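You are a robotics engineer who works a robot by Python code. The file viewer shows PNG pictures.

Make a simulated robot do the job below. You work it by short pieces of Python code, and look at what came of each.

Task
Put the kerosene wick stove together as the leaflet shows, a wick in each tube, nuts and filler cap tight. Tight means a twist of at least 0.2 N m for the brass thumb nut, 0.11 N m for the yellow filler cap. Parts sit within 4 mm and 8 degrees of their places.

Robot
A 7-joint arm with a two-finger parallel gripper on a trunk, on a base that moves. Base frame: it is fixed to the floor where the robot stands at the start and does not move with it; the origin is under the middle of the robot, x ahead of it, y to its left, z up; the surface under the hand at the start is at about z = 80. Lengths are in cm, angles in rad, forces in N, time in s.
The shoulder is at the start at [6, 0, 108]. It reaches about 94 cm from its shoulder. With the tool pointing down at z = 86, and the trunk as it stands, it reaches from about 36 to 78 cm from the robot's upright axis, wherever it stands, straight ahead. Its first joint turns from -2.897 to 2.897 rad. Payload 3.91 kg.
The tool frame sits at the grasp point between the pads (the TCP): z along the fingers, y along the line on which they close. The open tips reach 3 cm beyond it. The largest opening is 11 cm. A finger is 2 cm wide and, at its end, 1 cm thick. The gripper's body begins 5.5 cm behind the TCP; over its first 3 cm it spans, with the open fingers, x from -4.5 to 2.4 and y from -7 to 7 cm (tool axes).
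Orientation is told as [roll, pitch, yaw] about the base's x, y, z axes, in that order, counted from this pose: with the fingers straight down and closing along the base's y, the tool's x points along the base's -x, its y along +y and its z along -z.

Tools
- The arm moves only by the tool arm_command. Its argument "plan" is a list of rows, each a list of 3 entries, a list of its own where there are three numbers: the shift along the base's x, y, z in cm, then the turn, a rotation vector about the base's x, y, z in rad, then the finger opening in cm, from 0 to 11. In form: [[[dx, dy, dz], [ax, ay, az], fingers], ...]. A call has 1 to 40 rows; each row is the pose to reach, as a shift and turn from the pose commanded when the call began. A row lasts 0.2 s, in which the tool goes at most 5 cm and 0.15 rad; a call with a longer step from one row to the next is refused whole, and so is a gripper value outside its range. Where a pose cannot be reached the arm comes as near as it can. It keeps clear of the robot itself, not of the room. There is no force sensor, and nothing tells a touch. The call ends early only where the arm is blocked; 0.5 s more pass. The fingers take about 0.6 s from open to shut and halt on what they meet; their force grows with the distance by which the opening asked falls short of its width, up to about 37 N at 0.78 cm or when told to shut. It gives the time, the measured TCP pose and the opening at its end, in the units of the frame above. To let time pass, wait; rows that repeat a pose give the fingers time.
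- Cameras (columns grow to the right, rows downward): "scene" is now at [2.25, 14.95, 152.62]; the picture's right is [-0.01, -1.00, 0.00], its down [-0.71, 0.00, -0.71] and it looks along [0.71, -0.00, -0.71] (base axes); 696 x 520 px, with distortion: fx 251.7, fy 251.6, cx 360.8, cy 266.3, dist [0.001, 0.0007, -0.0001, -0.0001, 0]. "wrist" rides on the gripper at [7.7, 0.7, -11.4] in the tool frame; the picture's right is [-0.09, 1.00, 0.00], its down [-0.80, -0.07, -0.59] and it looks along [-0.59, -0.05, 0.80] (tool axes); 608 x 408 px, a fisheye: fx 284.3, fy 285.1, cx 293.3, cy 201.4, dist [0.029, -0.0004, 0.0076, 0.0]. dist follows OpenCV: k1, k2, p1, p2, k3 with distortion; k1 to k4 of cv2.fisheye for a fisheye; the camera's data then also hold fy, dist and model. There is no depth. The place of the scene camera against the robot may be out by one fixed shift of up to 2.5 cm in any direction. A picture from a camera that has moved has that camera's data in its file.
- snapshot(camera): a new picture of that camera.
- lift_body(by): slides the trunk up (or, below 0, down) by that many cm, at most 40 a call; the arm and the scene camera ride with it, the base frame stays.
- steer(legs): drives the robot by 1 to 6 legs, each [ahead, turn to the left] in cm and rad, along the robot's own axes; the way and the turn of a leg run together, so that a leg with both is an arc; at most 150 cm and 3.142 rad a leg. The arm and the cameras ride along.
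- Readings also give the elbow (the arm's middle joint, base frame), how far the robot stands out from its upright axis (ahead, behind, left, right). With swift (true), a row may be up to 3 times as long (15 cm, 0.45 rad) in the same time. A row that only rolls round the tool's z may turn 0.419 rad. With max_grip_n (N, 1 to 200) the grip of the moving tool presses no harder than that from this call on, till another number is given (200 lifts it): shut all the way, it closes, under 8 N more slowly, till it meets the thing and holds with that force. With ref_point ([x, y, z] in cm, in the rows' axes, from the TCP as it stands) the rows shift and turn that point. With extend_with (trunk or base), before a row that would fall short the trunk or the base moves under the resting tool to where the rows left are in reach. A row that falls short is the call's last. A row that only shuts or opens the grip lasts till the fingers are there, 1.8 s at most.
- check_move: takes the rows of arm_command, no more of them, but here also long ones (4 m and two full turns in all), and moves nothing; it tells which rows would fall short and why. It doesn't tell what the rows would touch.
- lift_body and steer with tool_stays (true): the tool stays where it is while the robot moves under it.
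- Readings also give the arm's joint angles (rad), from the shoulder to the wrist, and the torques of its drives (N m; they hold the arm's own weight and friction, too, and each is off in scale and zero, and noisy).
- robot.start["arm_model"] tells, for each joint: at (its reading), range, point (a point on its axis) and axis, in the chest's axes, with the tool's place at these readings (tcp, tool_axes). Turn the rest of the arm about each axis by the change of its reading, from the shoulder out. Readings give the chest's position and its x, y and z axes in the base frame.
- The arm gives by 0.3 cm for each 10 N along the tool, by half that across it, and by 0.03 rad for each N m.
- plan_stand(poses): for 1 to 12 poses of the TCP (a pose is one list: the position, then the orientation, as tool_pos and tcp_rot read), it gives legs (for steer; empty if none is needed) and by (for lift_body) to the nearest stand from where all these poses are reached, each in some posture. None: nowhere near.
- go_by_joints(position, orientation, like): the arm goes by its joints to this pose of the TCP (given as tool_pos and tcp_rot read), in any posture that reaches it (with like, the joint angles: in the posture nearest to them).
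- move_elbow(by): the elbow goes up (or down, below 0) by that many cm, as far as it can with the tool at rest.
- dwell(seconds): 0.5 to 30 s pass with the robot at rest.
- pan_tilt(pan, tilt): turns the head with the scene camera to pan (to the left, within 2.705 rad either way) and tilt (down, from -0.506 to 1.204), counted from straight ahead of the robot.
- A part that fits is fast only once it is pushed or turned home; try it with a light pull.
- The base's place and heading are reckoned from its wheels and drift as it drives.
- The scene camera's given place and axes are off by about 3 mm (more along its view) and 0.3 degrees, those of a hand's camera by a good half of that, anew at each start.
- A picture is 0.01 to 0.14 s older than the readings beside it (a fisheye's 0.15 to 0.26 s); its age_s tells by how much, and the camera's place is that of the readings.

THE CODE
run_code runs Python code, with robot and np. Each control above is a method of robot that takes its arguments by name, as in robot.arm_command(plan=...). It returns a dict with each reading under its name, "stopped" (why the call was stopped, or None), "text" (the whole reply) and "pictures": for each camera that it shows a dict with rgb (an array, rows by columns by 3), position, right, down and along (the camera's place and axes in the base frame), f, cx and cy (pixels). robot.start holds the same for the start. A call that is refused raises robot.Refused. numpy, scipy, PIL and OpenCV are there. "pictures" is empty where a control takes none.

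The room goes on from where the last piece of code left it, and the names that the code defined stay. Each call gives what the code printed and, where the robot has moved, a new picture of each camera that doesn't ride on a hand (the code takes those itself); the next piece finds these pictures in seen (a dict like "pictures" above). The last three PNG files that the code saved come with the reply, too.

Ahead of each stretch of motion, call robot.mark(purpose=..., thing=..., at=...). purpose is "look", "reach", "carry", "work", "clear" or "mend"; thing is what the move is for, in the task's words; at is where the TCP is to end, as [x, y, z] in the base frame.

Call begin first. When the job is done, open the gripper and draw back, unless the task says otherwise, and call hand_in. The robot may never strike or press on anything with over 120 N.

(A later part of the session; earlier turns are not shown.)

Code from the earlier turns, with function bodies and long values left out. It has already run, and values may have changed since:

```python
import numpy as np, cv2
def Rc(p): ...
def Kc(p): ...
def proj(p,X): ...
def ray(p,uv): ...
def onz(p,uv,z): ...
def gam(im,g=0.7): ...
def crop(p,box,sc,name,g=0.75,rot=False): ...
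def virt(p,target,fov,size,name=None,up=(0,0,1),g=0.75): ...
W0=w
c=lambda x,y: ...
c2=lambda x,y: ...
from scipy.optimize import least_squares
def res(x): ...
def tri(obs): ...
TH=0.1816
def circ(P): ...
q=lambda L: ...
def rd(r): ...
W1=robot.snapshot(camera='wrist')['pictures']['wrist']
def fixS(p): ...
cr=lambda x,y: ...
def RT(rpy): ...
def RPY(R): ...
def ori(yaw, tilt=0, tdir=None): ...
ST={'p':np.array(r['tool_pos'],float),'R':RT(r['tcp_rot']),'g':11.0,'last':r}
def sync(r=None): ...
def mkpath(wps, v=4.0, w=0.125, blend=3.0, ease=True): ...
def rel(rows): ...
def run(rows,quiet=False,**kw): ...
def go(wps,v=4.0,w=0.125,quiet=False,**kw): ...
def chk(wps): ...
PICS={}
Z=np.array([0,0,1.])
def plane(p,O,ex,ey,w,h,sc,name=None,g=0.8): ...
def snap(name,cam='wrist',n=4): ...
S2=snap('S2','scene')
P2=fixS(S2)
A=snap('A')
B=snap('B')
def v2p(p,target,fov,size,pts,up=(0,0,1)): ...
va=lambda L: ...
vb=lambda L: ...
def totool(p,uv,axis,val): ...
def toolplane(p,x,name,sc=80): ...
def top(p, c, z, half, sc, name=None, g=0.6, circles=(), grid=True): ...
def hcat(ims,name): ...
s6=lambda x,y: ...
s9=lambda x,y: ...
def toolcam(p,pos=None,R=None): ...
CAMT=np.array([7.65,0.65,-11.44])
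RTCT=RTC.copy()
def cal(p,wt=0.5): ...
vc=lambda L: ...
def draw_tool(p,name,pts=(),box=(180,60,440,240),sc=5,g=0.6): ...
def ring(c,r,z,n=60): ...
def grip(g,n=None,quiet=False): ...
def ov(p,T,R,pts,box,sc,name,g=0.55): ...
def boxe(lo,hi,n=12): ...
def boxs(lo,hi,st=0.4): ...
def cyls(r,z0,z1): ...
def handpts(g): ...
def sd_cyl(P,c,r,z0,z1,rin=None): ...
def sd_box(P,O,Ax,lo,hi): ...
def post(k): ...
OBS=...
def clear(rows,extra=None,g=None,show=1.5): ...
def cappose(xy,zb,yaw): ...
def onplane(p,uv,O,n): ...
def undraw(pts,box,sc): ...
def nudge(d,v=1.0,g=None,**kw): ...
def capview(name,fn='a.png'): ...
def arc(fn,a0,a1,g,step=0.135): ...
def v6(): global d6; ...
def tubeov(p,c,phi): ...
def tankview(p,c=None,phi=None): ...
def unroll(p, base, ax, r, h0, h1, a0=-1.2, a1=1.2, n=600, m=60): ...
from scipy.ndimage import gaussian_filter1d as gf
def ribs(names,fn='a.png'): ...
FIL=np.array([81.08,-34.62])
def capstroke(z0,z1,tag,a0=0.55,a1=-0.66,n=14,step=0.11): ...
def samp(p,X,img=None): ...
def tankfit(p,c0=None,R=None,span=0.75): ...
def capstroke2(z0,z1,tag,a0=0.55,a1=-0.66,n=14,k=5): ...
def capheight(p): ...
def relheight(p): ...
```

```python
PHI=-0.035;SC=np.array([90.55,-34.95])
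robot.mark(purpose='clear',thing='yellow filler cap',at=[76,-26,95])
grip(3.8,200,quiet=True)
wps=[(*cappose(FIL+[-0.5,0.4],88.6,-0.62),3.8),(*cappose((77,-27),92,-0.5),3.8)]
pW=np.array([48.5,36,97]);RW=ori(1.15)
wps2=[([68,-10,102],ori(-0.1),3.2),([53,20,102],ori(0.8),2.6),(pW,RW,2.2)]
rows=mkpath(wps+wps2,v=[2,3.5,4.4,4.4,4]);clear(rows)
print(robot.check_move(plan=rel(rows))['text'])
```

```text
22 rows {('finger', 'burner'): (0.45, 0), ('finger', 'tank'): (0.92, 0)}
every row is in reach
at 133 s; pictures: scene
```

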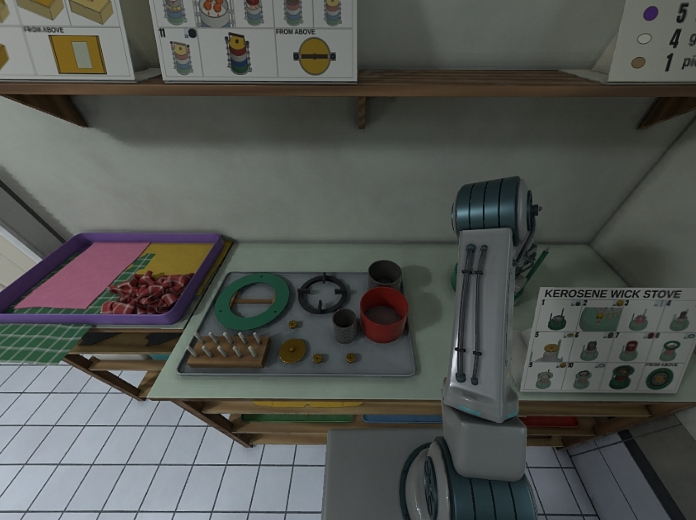

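```python
run(rows[:6],quiet=True) if False else None
robot.mark(purpose='reach',thing='wick 1',at=[48,35.3,89])
o=run(rows);print(o['elbow'])
K0=snap('K0');k0=cal(K0)
crop(K0,(0,0,608,408),2,'w.png',rot=True,g=0.6)
crop(K0,(180,40,520,240),5,'a.png',rot=True,g=0.7)
S4=snap('S4','scene');crop(S4,(440,205,560,320),9,'b.png',g=0.6)
```

```text
t 138.2 pos [48.44, 36.0, 96.76] rot [-0.001, 0.003, 1.153] gap 2.28 err [-0.06  0.   -0.24] [-0.003  0.     0.003] 
  q [-1.112, 0.649, -0.204, 1.607, 0.155, 0.904, -0.112] tau [0.83, -31.32, -1.81, -10.55, 0.03, 0.03, -0.04]
[33.88, 10.15, 136.35]
at 138 s; pictures: scene, w.png, a.png, b.png
```

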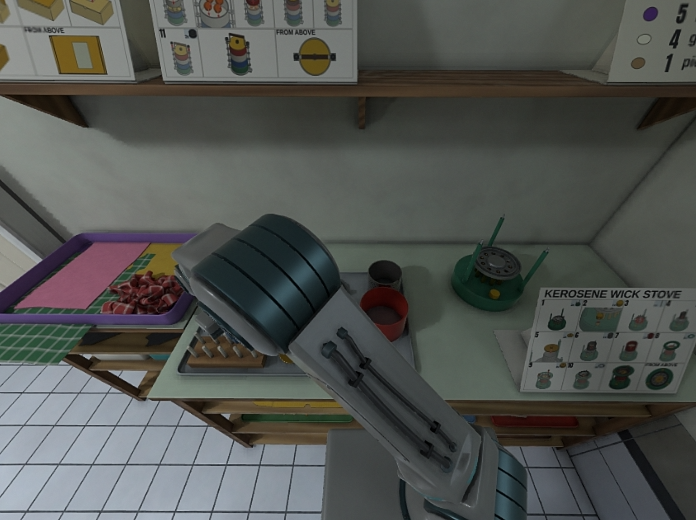

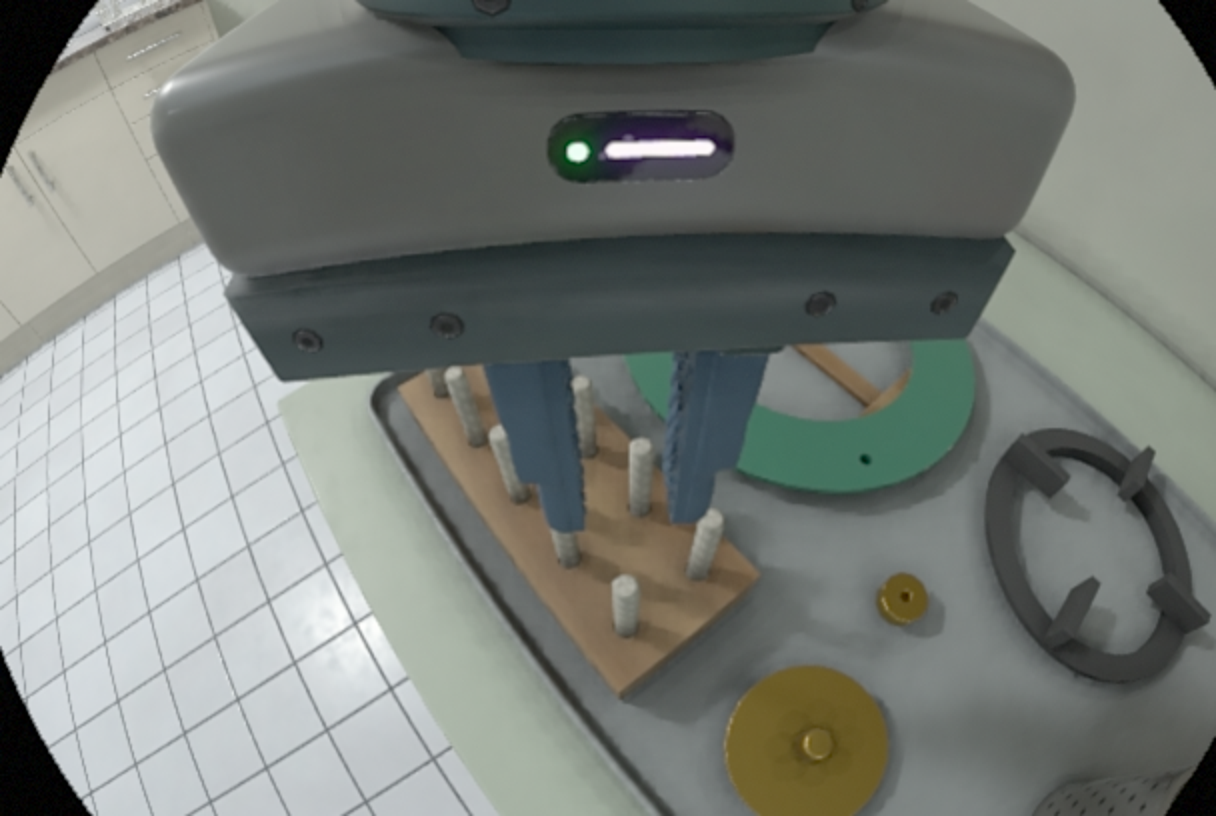

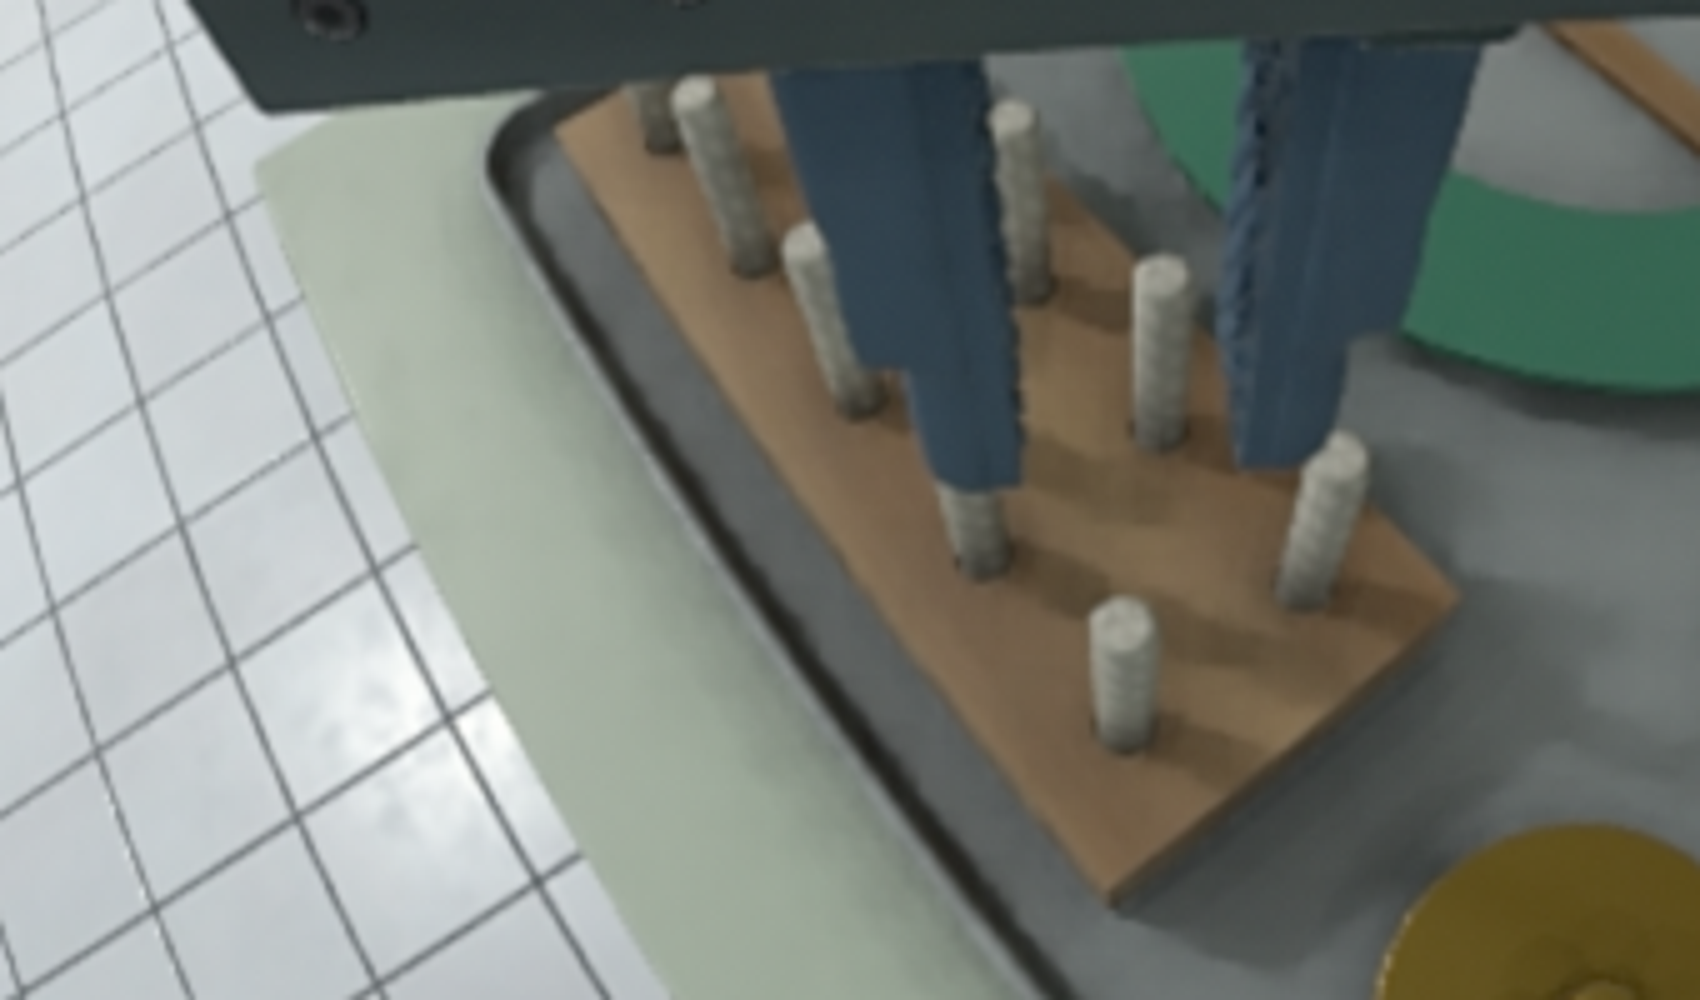

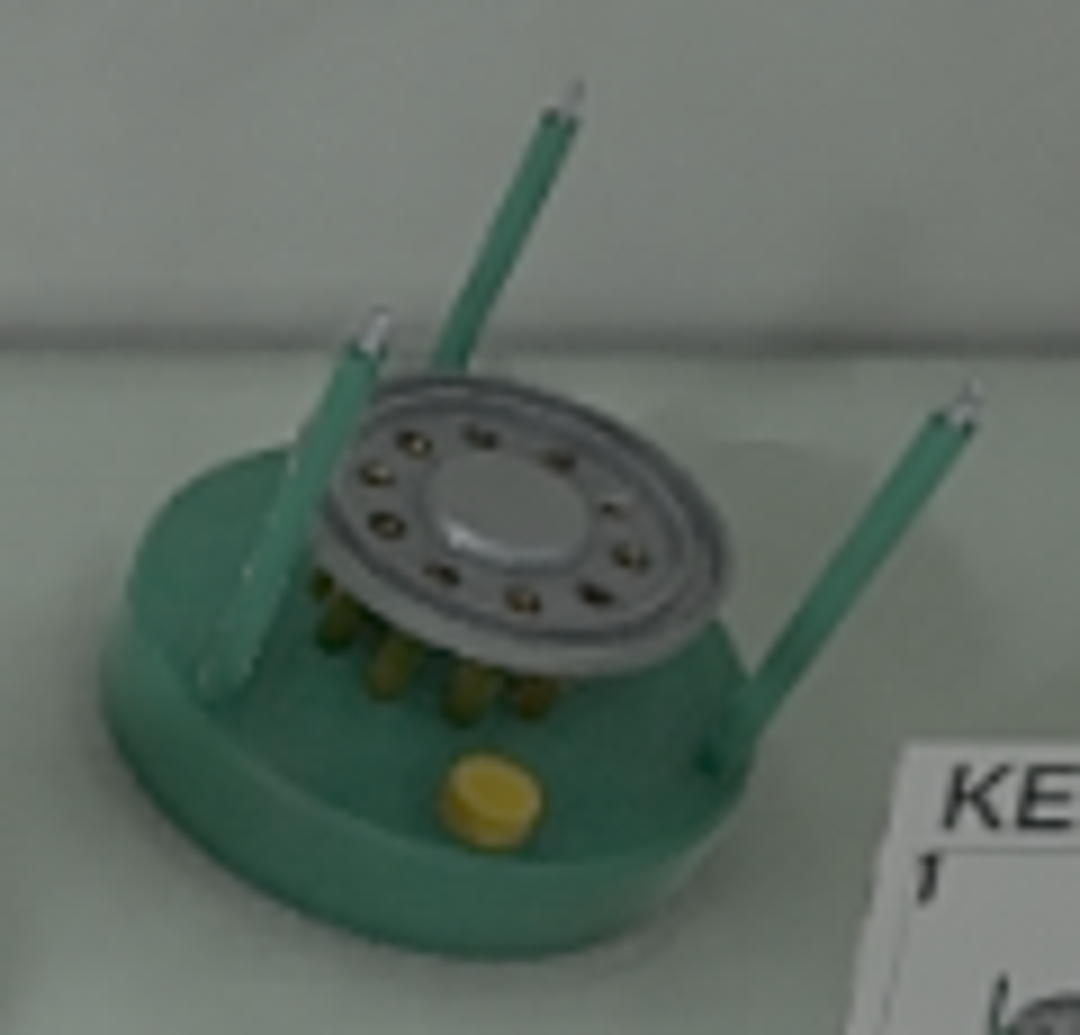

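```python
SC=np.array([90.6,-34.58]);PHI=-0.012
uk=lambda a:undraw(a,(180,40,520,240),5)[0]
tops={'n0':((1124,622),(481,583)),'f0':((1342,456),(509,500)),'f1':((1162,275),(420,500)),'f2':((1015,120),(331,500)),'n2':((806,243),(294,583)),'n3':((697,96),(203,583))}
for n,(a,b) in tops.items(): print(n,*tri([(k0,uk(a)),(P2,s6(*b))]))
feet={'n0':((1124,730),(512,634)),'f0':((1303,587),(540,553)),'f1':((1159,430),(452,553)),'f2':((1030,287),(368,553)),'n1':((984,556),(425,634)),'n2':((860,398),(335,634)),'n3':((754,260),(249,634))}
for n,(a,b) in feet.items(): print('foot',n,*tri([(k0,uk(a)),(P2,s6(*b))]))
print('corner',*tri([(k0,uk((1112,893))),(P2,s6(552,680))]),*tri([(k0,uk((1459,592))),(P2,s6(597,521))]))
print('width',onz(k0,[uk((1090,630)),uk((1158,630))],87))
```

```text
n0 [47.899 35.344 88.512] [array([0.696, 0.21 ]), array([ 0.197, -0.093])]
f0 [51.916 35.908 88.866] [array([ 1.172, -0.199]), array([ 0.237, -0.26 ])]
f1 [51.53  40.585 87.933] [array([0.522, 0.339]), array([ 0.205, -0.031])]
f2 [51.083 45.329 87.192] [array([-0.003, -0.03 ]), array([-0.007, -0.007])]
n2 [46.394 43.812 88.337] [array([0.043, 0.135]), array([0.04 , 0.023])]
n3 [45.729 48.039 88.183] [array([-0.003, -0.341]), array([-0.078, -0.09 ])]
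foot n0 [47.586 34.935 84.339] [array([1.41 , 0.348]), array([ 0.432, -0.238])]
foot f0 [51.625 35.584 84.398] [array([ 0.639, -0.026]), array([ 0.159, -0.144])]
foot f1 [50.828 39.587 84.581] [array([1.89 , 0.651]), array([ 0.663, -0.273])]
foot f2 [50.562 44.419 83.219] [array([1.209, 1.478]), array([0.725, 0.092])]
foot n1 [46.991 39.163 83.884] [array([1.392, 0.881]), array([ 0.584, -0.12 ])]
foot n2 [46.362 43.625 83.344] [array([1.127, 1.509]), array([0.709, 0.107])]
foot n3 [45.669 47.91  83.075] [array([0.364, 1.098]), array([0.403, 0.213])]
corner [46.195 32.659 83.253] [array([0.368, 0.081]), array([ 0.11 , -0.067])] [54.524 34.351 82.908] [array([ 0.99 , -0.354]), array([ 0.185, -0.301])]
width [[47.658 35.898 87.   ]
 [48.578 35.39  87.   ]]
at 138 s; pictures: none, as the robot has not moved
```

```python
crop(W1,(480,25,608,115),12,'a.png',rot=True,g=0.7)
crop(W0,(435,75,565,160),12,'b.png',rot=False,g=0.7)
crop(S2,(180,322,280,375),16,'c.png',g=0.7)
```

```text
at 138 s; pictures: a.png, b.png, c.png
```

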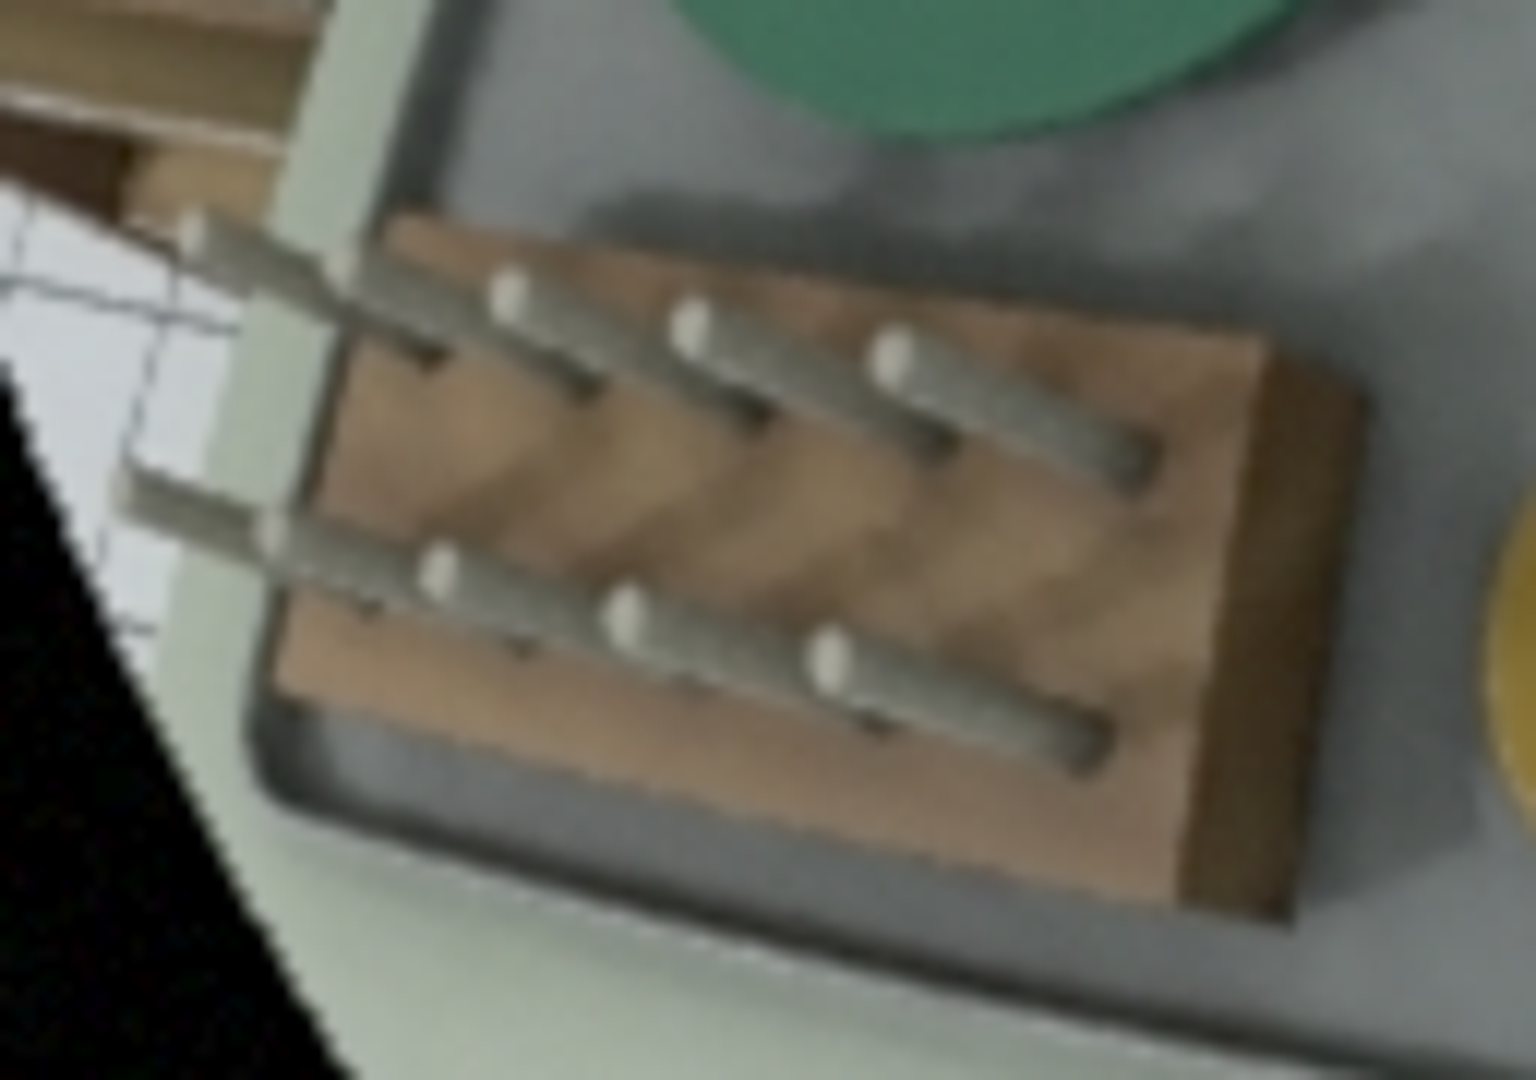

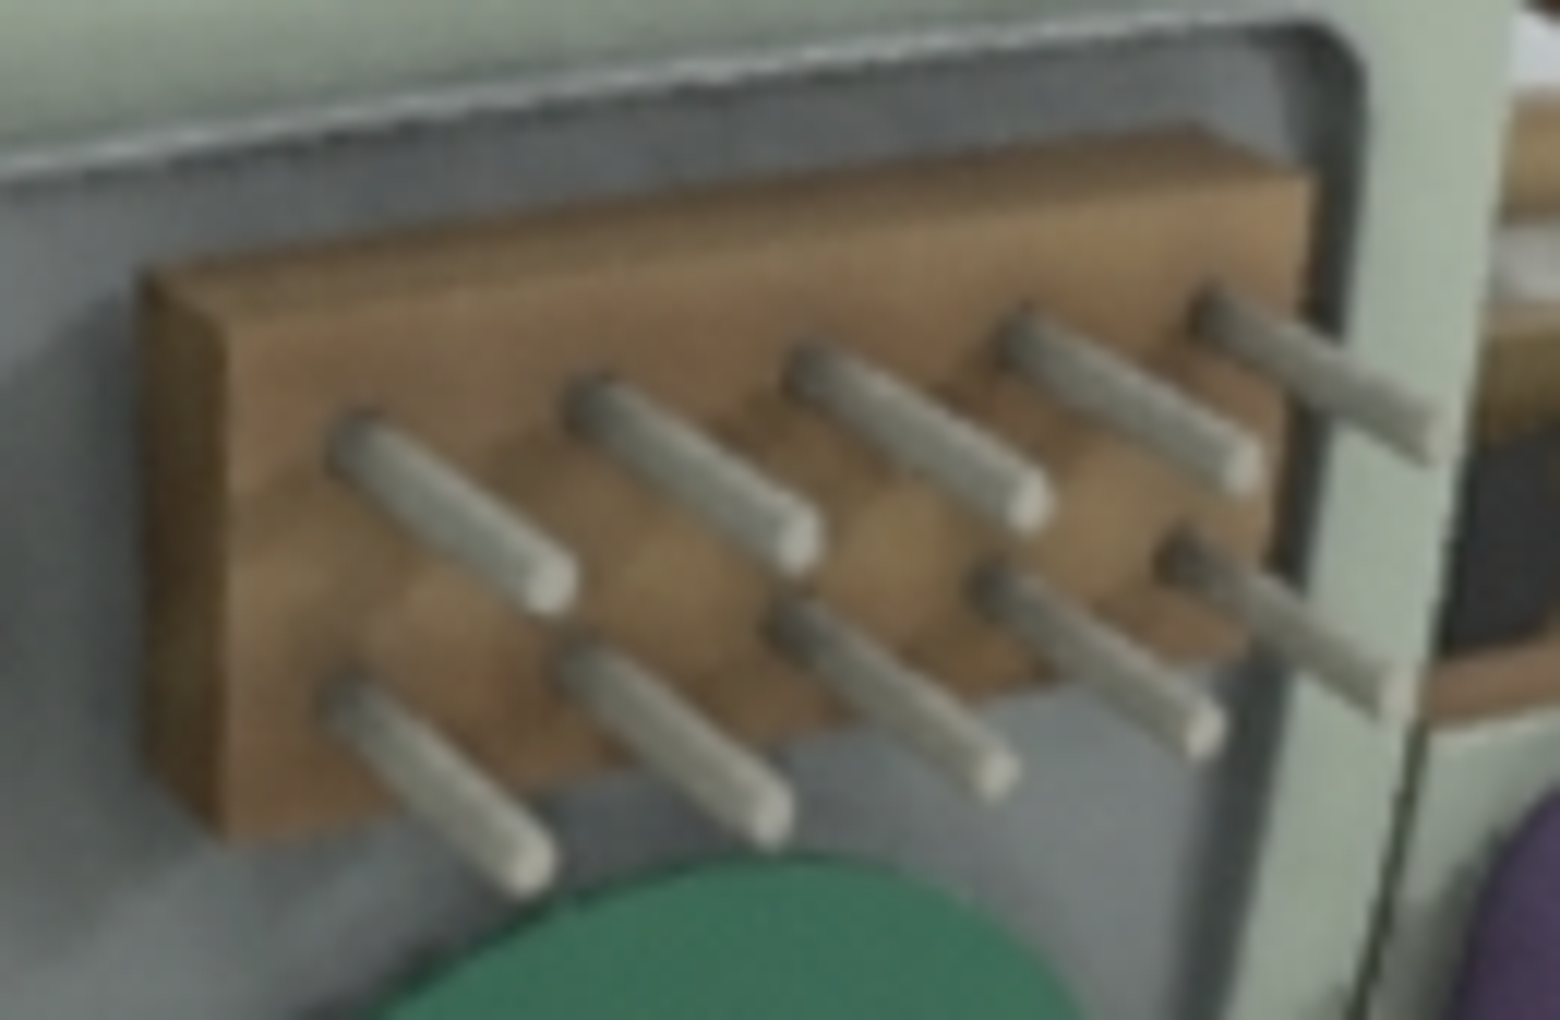

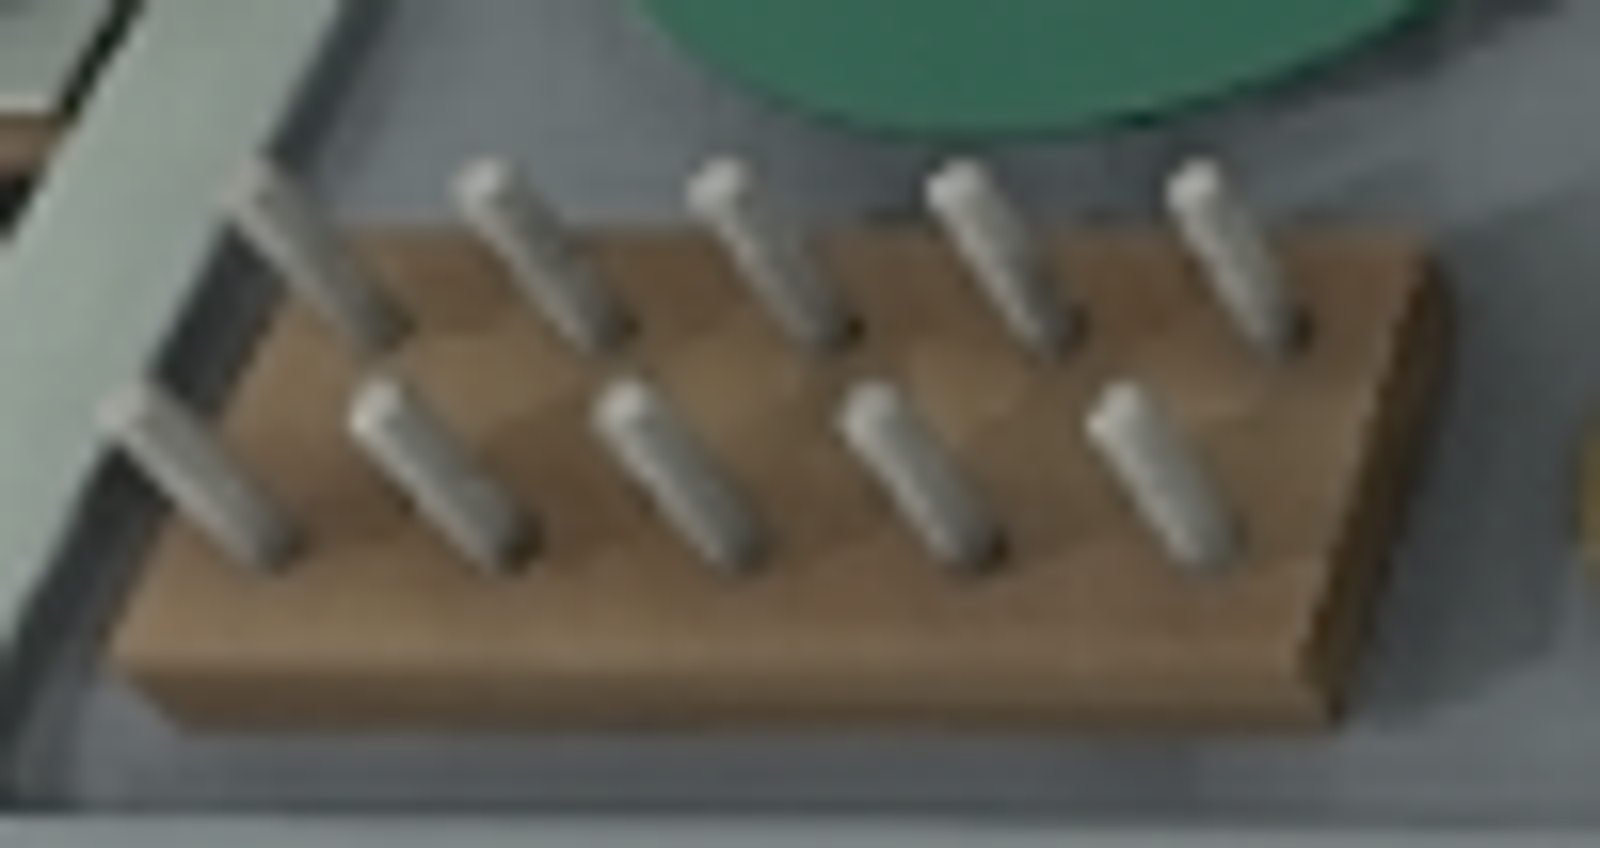

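```python
uw=lambda a:undraw(a,(480,25,608,115),12)[0];us_=lambda a:(180+(a[0]+.5)/16-.5,322+(a[1]+.5)/16-.5)
obsK={(0,0):(1124,622),(1,0):(1342,456),(1,1):(1162,275),(1,2):(1015,120),(0,2):(806,243),(0,3):(697,96)}
obsW={(0,0):(830,660),(0,1):(625,617),(0,2):(440,572),(0,3):(270,530),(1,0):(895,358),(1,1):(691,323),(1,2):(510,295),(1,3):(342,266),(1,4):(192,240)}
obsS={(0,0):(1120,412),(0,1):(872,412),(0,2):(625,410),(0,3):(378,410),(0,4):(130,410),(1,0):(1195,188),(1,1):(957,188),(1,2):(718,186),(1,3):(482,184),(1,4):(248,184)}
w1=cal(W1)
def wgrid(x,i,j): return np.array([x[0],x[1],x[2]])+i*x[4]*np.array([np.cos(x[3]),np.sin(x[3]),0])+j*x[5]*np.array([-np.sin(x[3]),np.cos(x[3]),0])
def res(x):
    r=[]
    for k,a in obsK.items(): r+=list(proj(k0,wgrid(x,*k))[0]-uk(a))
    for k,a in obsW.items(): r+=list(proj(w1,wgrid(x,*k))[0]-uw(a)-x[6:8])
    for k,a in obsS.items(): r+=list(proj(P2,wgrid(x,*k))[0]-us_(a)-x[8:10])
    return np.r_[r,x[6:]*0.4]
f=least_squares(res,[48,35.3,88.2,TH,4.2,4.2,0,0,0,0]);print(f.x,np.abs(f.fun).max());WG=f.x[:6].copy()
print('block top',*tri([(k0,uk((1112,893))),(w1,uw((1178,905)))]),*tri([(k0,uk((1459,592))),(w1,uw((1263,338)))]))
def hole(k): a=PHI+k*np.pi/5;return SC+4.6*np.array([np.cos(a),np.sin(a)])
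def minclear(p,R,g,parts=('body','motor','cam'),obs=('posts',)):
    H=handpts(g);P=p+np.concatenate([H[k] for k in parts])@R.T;return min(OBS[o](P).min() for o in obs)
for tau in (0,8,12):
    print('lean',tau)
    for k in range(10):
        L=[]
        for yaw in (-0.9,-0.6,-0.3,0,0.3,0.6):
            R=ori(yaw,np.radians(tau));p=np.r_[hole(k),93.2]-R@[0,0,3];L.append(round(minclear(p,R,1.6),1))
        print(k,L)
```

```text
[47.898 35.233 88.672  0.176  4.232  4.203 -0.154  0.486  0.665 -0.861] 0.8508693097791138
block top [46.197 32.627 83.3  ] [array([ 0.173, -0.161]), array([-0.002,  0.119])] [54.447 34.241 83.292] [array([ 0.167, -0.276]), array([0.044, 0.166])]
lean 0
0 [np.float64(0.7), np.float64(-0.1), np.float64(0.6), np.float64(0.8), np.float64(0.5), np.float64(-0.1)]
1 [np.float64(1.4), np.float64(2.0), np.float64(2.2), np.float64(1.7), np.float64(1.4), np.float64(1.1)]
2 [np.float64(2.3), np.float64(2.0), np.float64(2.0), np.float64(3.1), np.float64(2.0), np.float64(1.5)]
3 [np.float64(2.1), np.float64(2.1), np.float64(2.0), np.float64(0.7), np.float64(-0.4), np.float64(-0.1)]
4 [np.float64(2.2), np.float64(1.8), np.float64(0.3), np.float64(0.2), np.float64(0.4), np.float64(-0.1)]
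5 [np.float64(3.3), np.float64(2.5), np.float64(2.4), np.float64(2.9), np.float64(2.4), np.float64(2.6)]
6 [np.float64(1.0), np.float64(-0.0), np.float64(0.4), np.float64(0.2), np.float64(0.4), np.float64(1.9)]
7 [np.float64(-0.2), np.float64(-0.1), np.float64(-0.6), np.float64(0.9), np.float64(2.1), np.float64(2.3)]
8 [np.float64(2.0), np.float64(1.5), np.float64(2.2), np.float64(3.7), np.float64(2.4), np.float64(2.0)]
9 [np.float64(0.8), np.float64(1.2), np.float64(1.4), np.float64(1.7), np.float64(2.2), np.float64(2.0)]
lean 8
0 [np.float64(1.1), np.float64(1.1), np.float64(1.8), np.float64(2.1), np.float64(1.8), np.float64(1.0)]
1 [np.float64(1.9), np.float64(0.5), np.float64(1.3), np.float64(2.9), np.float64(2.3), np.float64(2.3)]
2 [np.float64(1.6), np.float64(0.9), np.float64(1.2), np.float64(2.1), np.float64(0.8), np.float64(1.5)]
3 [np.float64(1.6), np.float64(1.3), np.float64(0.5), np.float64(-0.6), np.float64(-0.5), np.float64(-0.1)]
4 [np.float64(1.5), np.float64(0.4), np.float64(-0.5), np.float64(0.2), np.float64(0.4), np.float64(0.7)]
5 [np.float64(3.0), np.float64(1.8), np.float64(2.3), np.float64(2.9), np.float64(2.2), np.float64(1.8)]
6 [np.float64(1.8), np.float64(0.6), np.float64(0.4), np.float64(0.2), np.float64(-0.6), np.float64(0.5)]
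7 [np.float64(-0.2), np.float64(-0.1), np.float64(-0.6), np.float64(-0.5), np.float64(0.6), np.float64(1.4)]
8 [np.float64(2.0), np.float64(1.4), np.float64(0.8), np.float64(2.2), np.float64(1.9), np.float64(0.9)]
9 [np.float64(1.1), np.float64(2.4), np.float64(2.3), np.float64(3.0), np.float64(2.4), np.float64(0.5)]
lean 12
0 [np.float64(0.9), np.float64(0.1), np.float64(2.5), np.float64(2.7), np.float64(2.4), np.float64(0.8)]
1 [np.float64(1.8), np.float64(-0.1), np.float64(1.1), np.float64(3.6), np.float64(2.9), np.float64(2.8)]
2 [np.float64(1.9), np.float64(1.2), np.float64(1.7), np.float64(1.3), np.float64(0.4), np.float64(1.5)]
3 [np.float64(0.9), np.float64(0.6), np.float64(-0.2), np.float64(-0.6), np.float64(-0.5), np.float64(-0.1)]
4 [np.float64(0.7), np.float64(-0.3), np.float64(-0.5), np.float64(0.2), np.float64(0.4), np.float64(1.3)]
5 [np.float64(2.2), np.float64(1.3), np.float64(2.3), np.float64(2.9), np.float64(2.2), np.float64(1.3)]
6 [np.float64(2.0), np.float64(1.1), np.float64(0.4), np.float64(0.2), np.float64(-0.6), np.float64(-0.2)]
7 [np.float64(0.1), np.float64(-0.1), np.float64(-0.6), np.float64(-0.5), np.float64(-0.1), np.float64(0.6)]
8 [np.float64(1.8), np.float64(1.4), np.float64(0.4), np.float64(1.4), np.float64(2.2), np.float64(1.2)]
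9 [np.float64(1.5), np.float64(2.6), np.float64(2.9), np.float64(3.6), np.float64(2.3), np.float64(-0.1)]
at 138 s; pictures: none, as the robot has not moved
```

```python
print(onz(k0,uk((1124,622)),88.67),k0['T'],ST['p'])
ST['p']=ST['p']+np.array([0,-0.03,-0.12])
GD=1.3
def wickgrasp(xy,R,ztop=88.67): return np.r_[xy,ztop-GD]-R@np.array([0,0,3.0])
w=wgrid(WG,0,0)
pgw=wickgrasp(w[:2],RW)
go([(pgw+[0,0,2.2],RW),(pgw,RW)],v=[3,1.5])
K1=snap('K1');k1=cal(K1)
def wickpts(xy,z0,z1,r=0.45): return np.r_[ring(xy,r,z0,16),ring(xy,r,z1,16)]
draw_tool(k1,'a.png',[(wickpts(wgrid(WG,i,j)[:2],83.3,88.67),'red') for i in (0,1) for j in (0,1)],box=(220,80,380,220),sc=8)
```

```text
[[47.909 35.258 88.67 ]] [48.391 36.067 96.74 ] [48.5 36.  97. ]
t 139.4 pos [47.79, 35.07, 90.23] rot [-0.001, 0.003, 1.151] gap 2.28 err [-0.11 -0.16 -0.14] [-0.003  0.     0.001] 
  q [-1.096, 0.728, -0.175, 1.679, 0.171, 0.752, -0.124] tau [0.4, -32.41, -0.92, -9.32, 0.11, -0.1, -0.12]
at 139 s; pictures: scene, a.png
```

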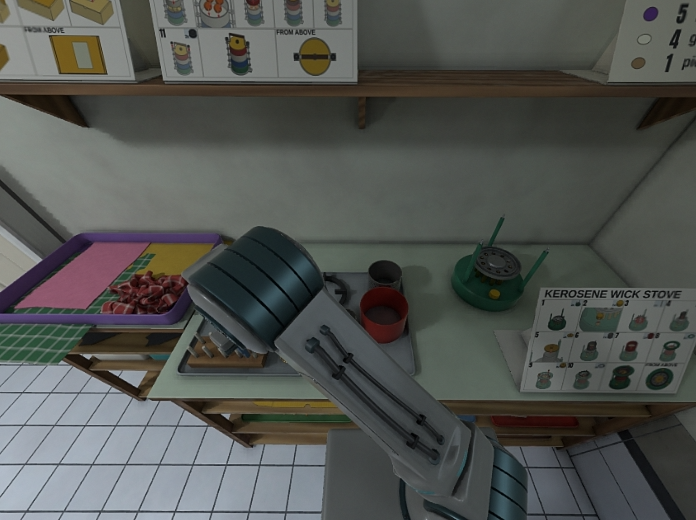

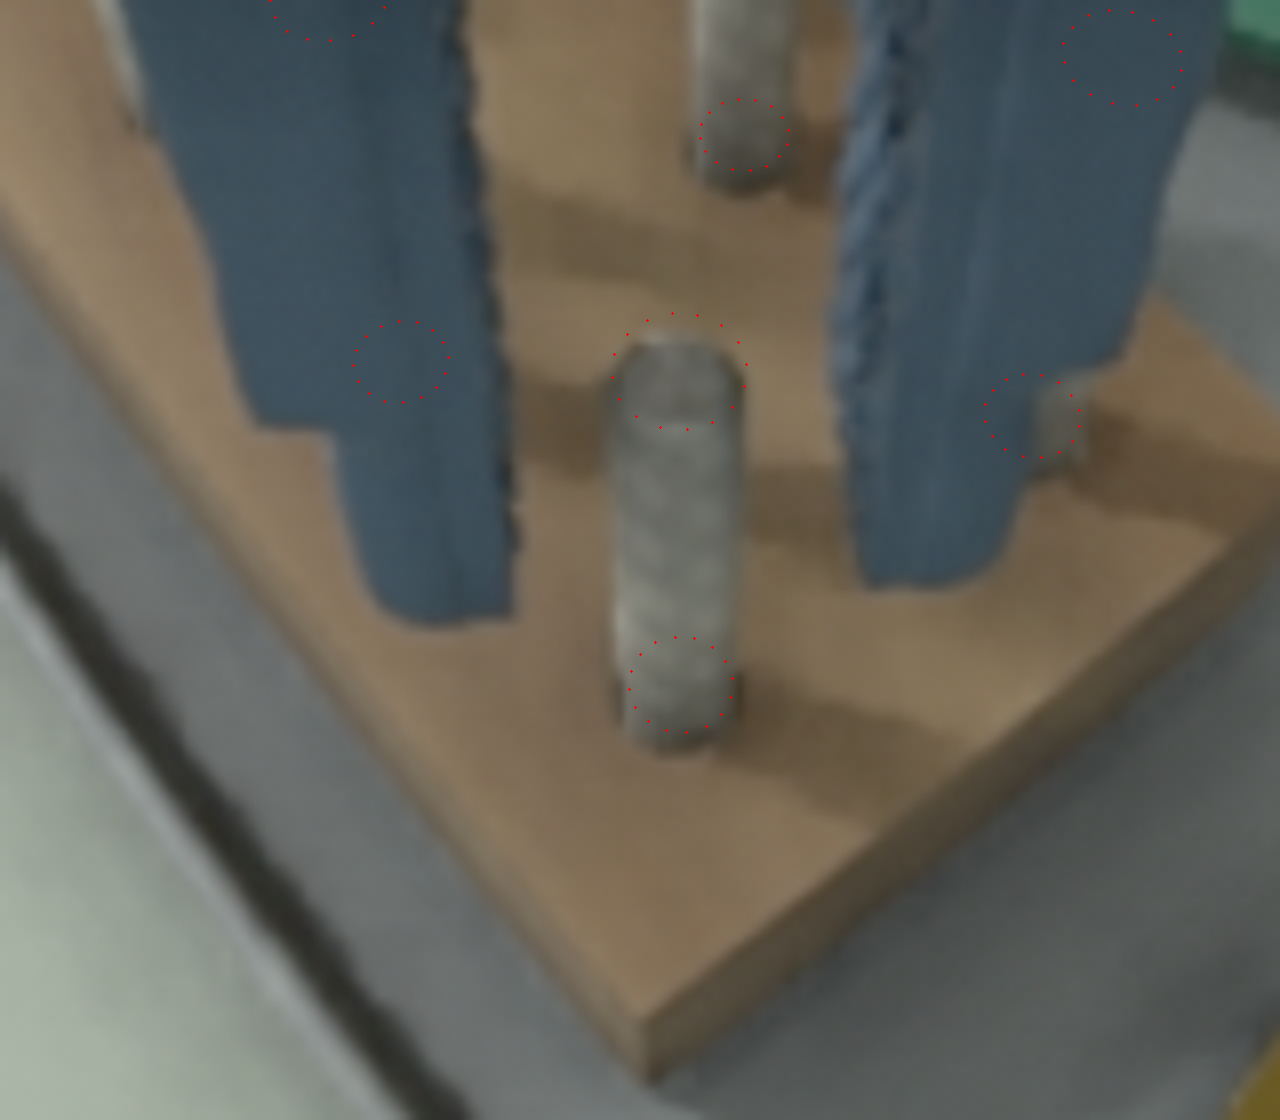

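```python
grip(0,15)
K2=snap('K2');k2=cal(K2)
R5=ori(-0.2);hov=np.r_[hole(5),104.0]
wps=[(ST['p']+[0,0,4.5],RW),([54,24,103],ori(0.9)),([76,-23,104.5],ori(-0.05)),(hov,R5)]
rows=mkpath(wps,v=[2.5,4.2,4.5,3.5]);clear(rows[2:],wickpts((0,0),1.7,10),1.0,2.5)
robot.mark(purpose='carry',thing='wick 1',at=[float(hole(5)[0]),float(hole(5)[1]),96.3])
o=run(rows)
K3=snap('K3');k3=cal(K3)
def holepts(r=0.62,z=92.45): return np.concatenate([ring(hole(k),r,z,16) for k in range(10)])
draw_tool(k3,'a.png',[(holepts(),'red')],box=(200,60,390,230),sc=8)
draw_tool(k2,'b.png',[(wickpts(wgrid(WG,0,0)[:2],83.3,88.67),'red')],box=(240,100,350,200),sc=8)
```

```text
t 140.6 pos [47.96, 35.23, 90.34] rot [-0.001, 0.005, 1.151] gap 0.9 err [ 0.06 -0.   -0.03] [-0.005  0.001  0.001] 
  q [-1.096, 0.73, -0.175, 1.677, 0.171, 0.754, -0.122] tau [0.29, -31.41, -1.63, -9.73, 0.05, -0.02, -0.05]
21 rows {('held', 'burner'): (0.7, 20)}
t 145.8 pos [85.95, -34.72, 104.14] rot [-0.003, -0.002, -0.195] gap 0.9 err [-0.05 -0.2   0.14] [-0.003 -0.001  0.005] 
  q [0.168, 0.838, -0.661, 1.173, 0.496, 1.283, -0.414] tau [0.16, -34.88, -5.26, -10.89, 0.02, -0.1, -0.13]
at 146 s; pictures: scene, a.png, b.png
```

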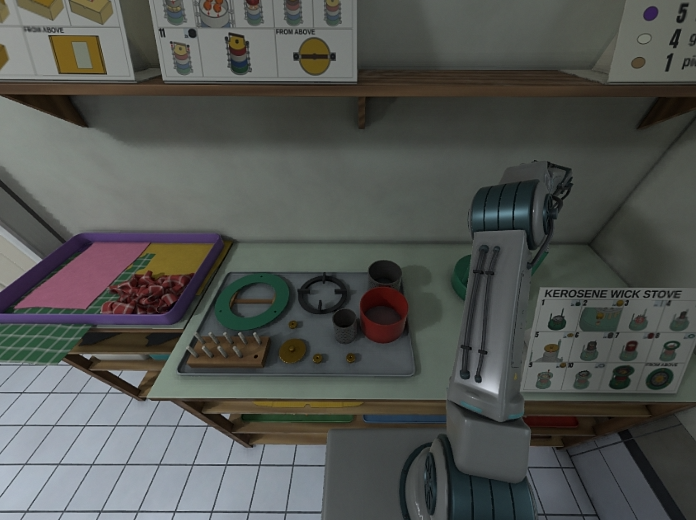

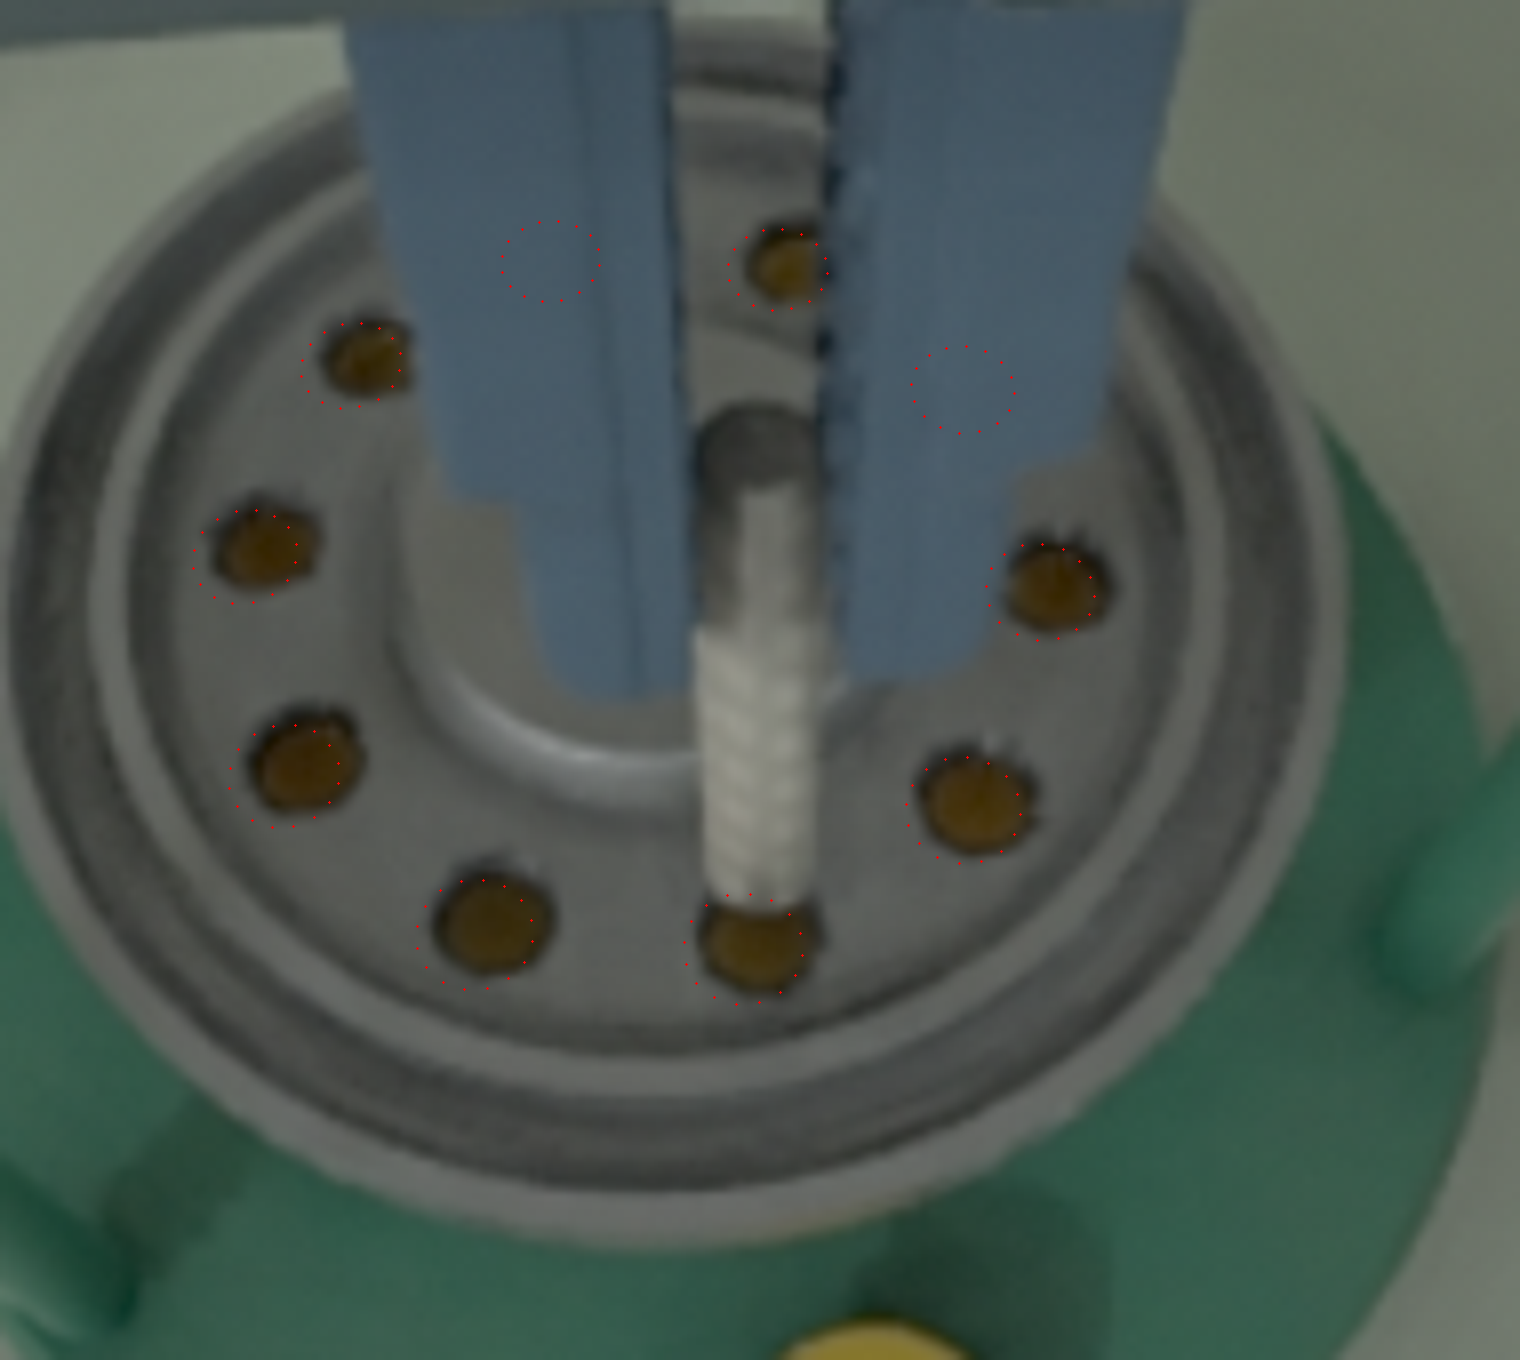

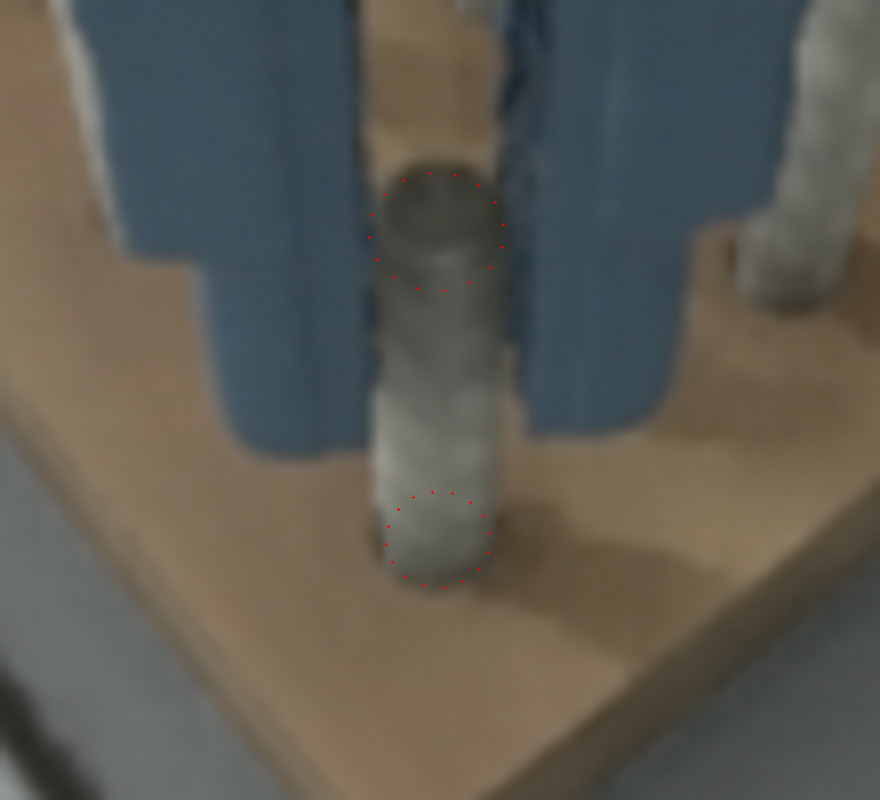

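```python
TC=toolcam(K3,CAMT,RTCT)
u3=lambda a:undraw(a,(200,60,390,230),8)[0]
print('top',onplane(TC,u3((757,447)),np.array([0,0,1.72]),Z),'k2 z',k2['T'])
for x in (0.3,0.4,0.5): print('bottom near edge',x,onplane(TC,u3((762,912)),np.array([x,0,0]),np.array([1.,0,0])))
for z in (9,9.5): print(z,onplane(TC,[u3((705,860)),u3((816,860))],np.array([0,0,z]),Z))
print(onplane(TC,[u3((697,650)),u3((818,650))],np.array([0,0,0]),np.array([1.,0,0])),onplane(TC,[u3((705,860)),u3((816,860))],np.array([0,0,0]),np.array([1.,0,0])))
def fitholes(p,use,show=None,z=92.45):
    # shift of the stove (base frame, given this picture's pose) from the dark tube mouths
    img=p['rgb'].astype(np.float32);lum=np.log(img[...,2]+4)
    a=np.linspace(0,2*np.pi,24,endpoint=False);rr=np.linspace(0.3,1.0,36)
    blue=((img[...,2]-img[...,0])>0.12*img[...,2]+4).astype(np.float32);blue=cv2.dilate(blue,np.ones((5,5)))
    off=np.zeros(3)
    # coarse search
    best=None
    H=np.array([hole(k) for k in use])
    def pts(H,r): return np.stack(np.broadcast_arrays(H[:,None,0]+r*np.cos(a),H[:,None,1]+r*np.sin(a),z),-1)
    for dx in np.arange(-.6,.61,.1):
        for dy in np.arange(-.6,.61,.1):
            Hs=H+[dx,dy];i_=samp(p,pts(Hs,0.45),lum)[0];o_=samp(p,pts(Hs,0.82),lum)[0];m=1-np.maximum(samp(p,pts(Hs,0.45),blue)[0],samp(p,pts(Hs,0.82),blue)[0])
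            s=(np.clip(o_-i_,0,1)*m).sum()
            if best is None or s>best[0]: best=(s,dx,dy)
    off[:2]=best[1:]
    E=[];K=[]
    for k,h in zip(use,H+off[:2]):
        X=np.stack(np.broadcast_arrays(h[0]+np.cos(a)[:,None]*rr,h[1]+np.sin(a)[:,None]*rr,z),-1)
        v,m=samp(p,X,img[...,2]);b=samp(p,X,blue)[0].max(1);g=gf(v,1.5,axis=1,order=1);i=g[:,4:-4].argmax(1)+4
        ok=(b<0.1)&(v[:,-3:].mean(1)>1.8*v[:,:3].mean(1))&(np.abs(rr[i]-0.63)<0.2)
        if ok.sum()>=8:
            for j in np.where(ok)[0]: E.append(m[j,i[j]]);K.append(k)
    E=np.array(E);K=np.array(K);HK=np.array([hole(k) for k in K])-SC
    def res(x):
        P=onz(p,E,z+x[2])[:,:2];c_,s_=np.cos(x[3]),np.sin(x[3])
        return np.r_[(np.hypot(*(P-SC-x[:2]-HK@np.array([[c_,s_],[-s_,c_]])).T)-x[4])/0.04,x[2]/0.08,x[3]/0.003,(x[4]-0.63)/0.05]
    f=least_squares(res,[off[0],off[1],0,0,0.63],loss='soft_l1')
    return f.x,len(E),sorted(set(K.tolist())),np.median(np.abs(f.fun))*0.04
print(fitholes(k3,[0,1,2,3,4,6,7,8,9]))
print(fitholes(cal(A),list(range(10))),fitholes(cal(B),[3,4,5,6,7,8]))
```

```text
top [[-0.183  0.018  1.72 ]] k2 z [47.956 35.256 90.316]
bottom near edge 0.3 [[0.3   0.033 9.734]]
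bottom near edge 0.4 [[0.4   0.041 9.446]]
bottom near edge 0.5 [[0.5   0.05  9.158]]
9 [[-0.012  0.546  9.   ]
 [ 0.079 -0.499  9.   ]]
9.5 [[-0.199  0.543  9.5  ]
 [-0.106 -0.527  9.5  ]]
[[ 0.     0.503  4.387]
 [ 0.    -0.434  4.555]] [[ 0.     0.546  8.969]
 [ 0.    -0.511  9.214]]
(array([ 0.115, -0.257, -0.131, -0.008,  0.661]), 134, [1, 2, 3, 4, 6, 7, 9], np.float64(0.024523166222569115))
(array([ 0.074, -0.047, -0.038, -0.005,  0.645]), 231, [0, 1, 2, 3, 4, 5, 6, 7, 8, 9], np.float64(0.03256571499314309)) (array([ 0.118, -0.102, -0.159, -0.008,  0.631]), 125, [3, 4, 5, 6, 7, 8], np.float64(0.03326194657736403))
at 146 s; pictures: none, as the robot has not moved
```

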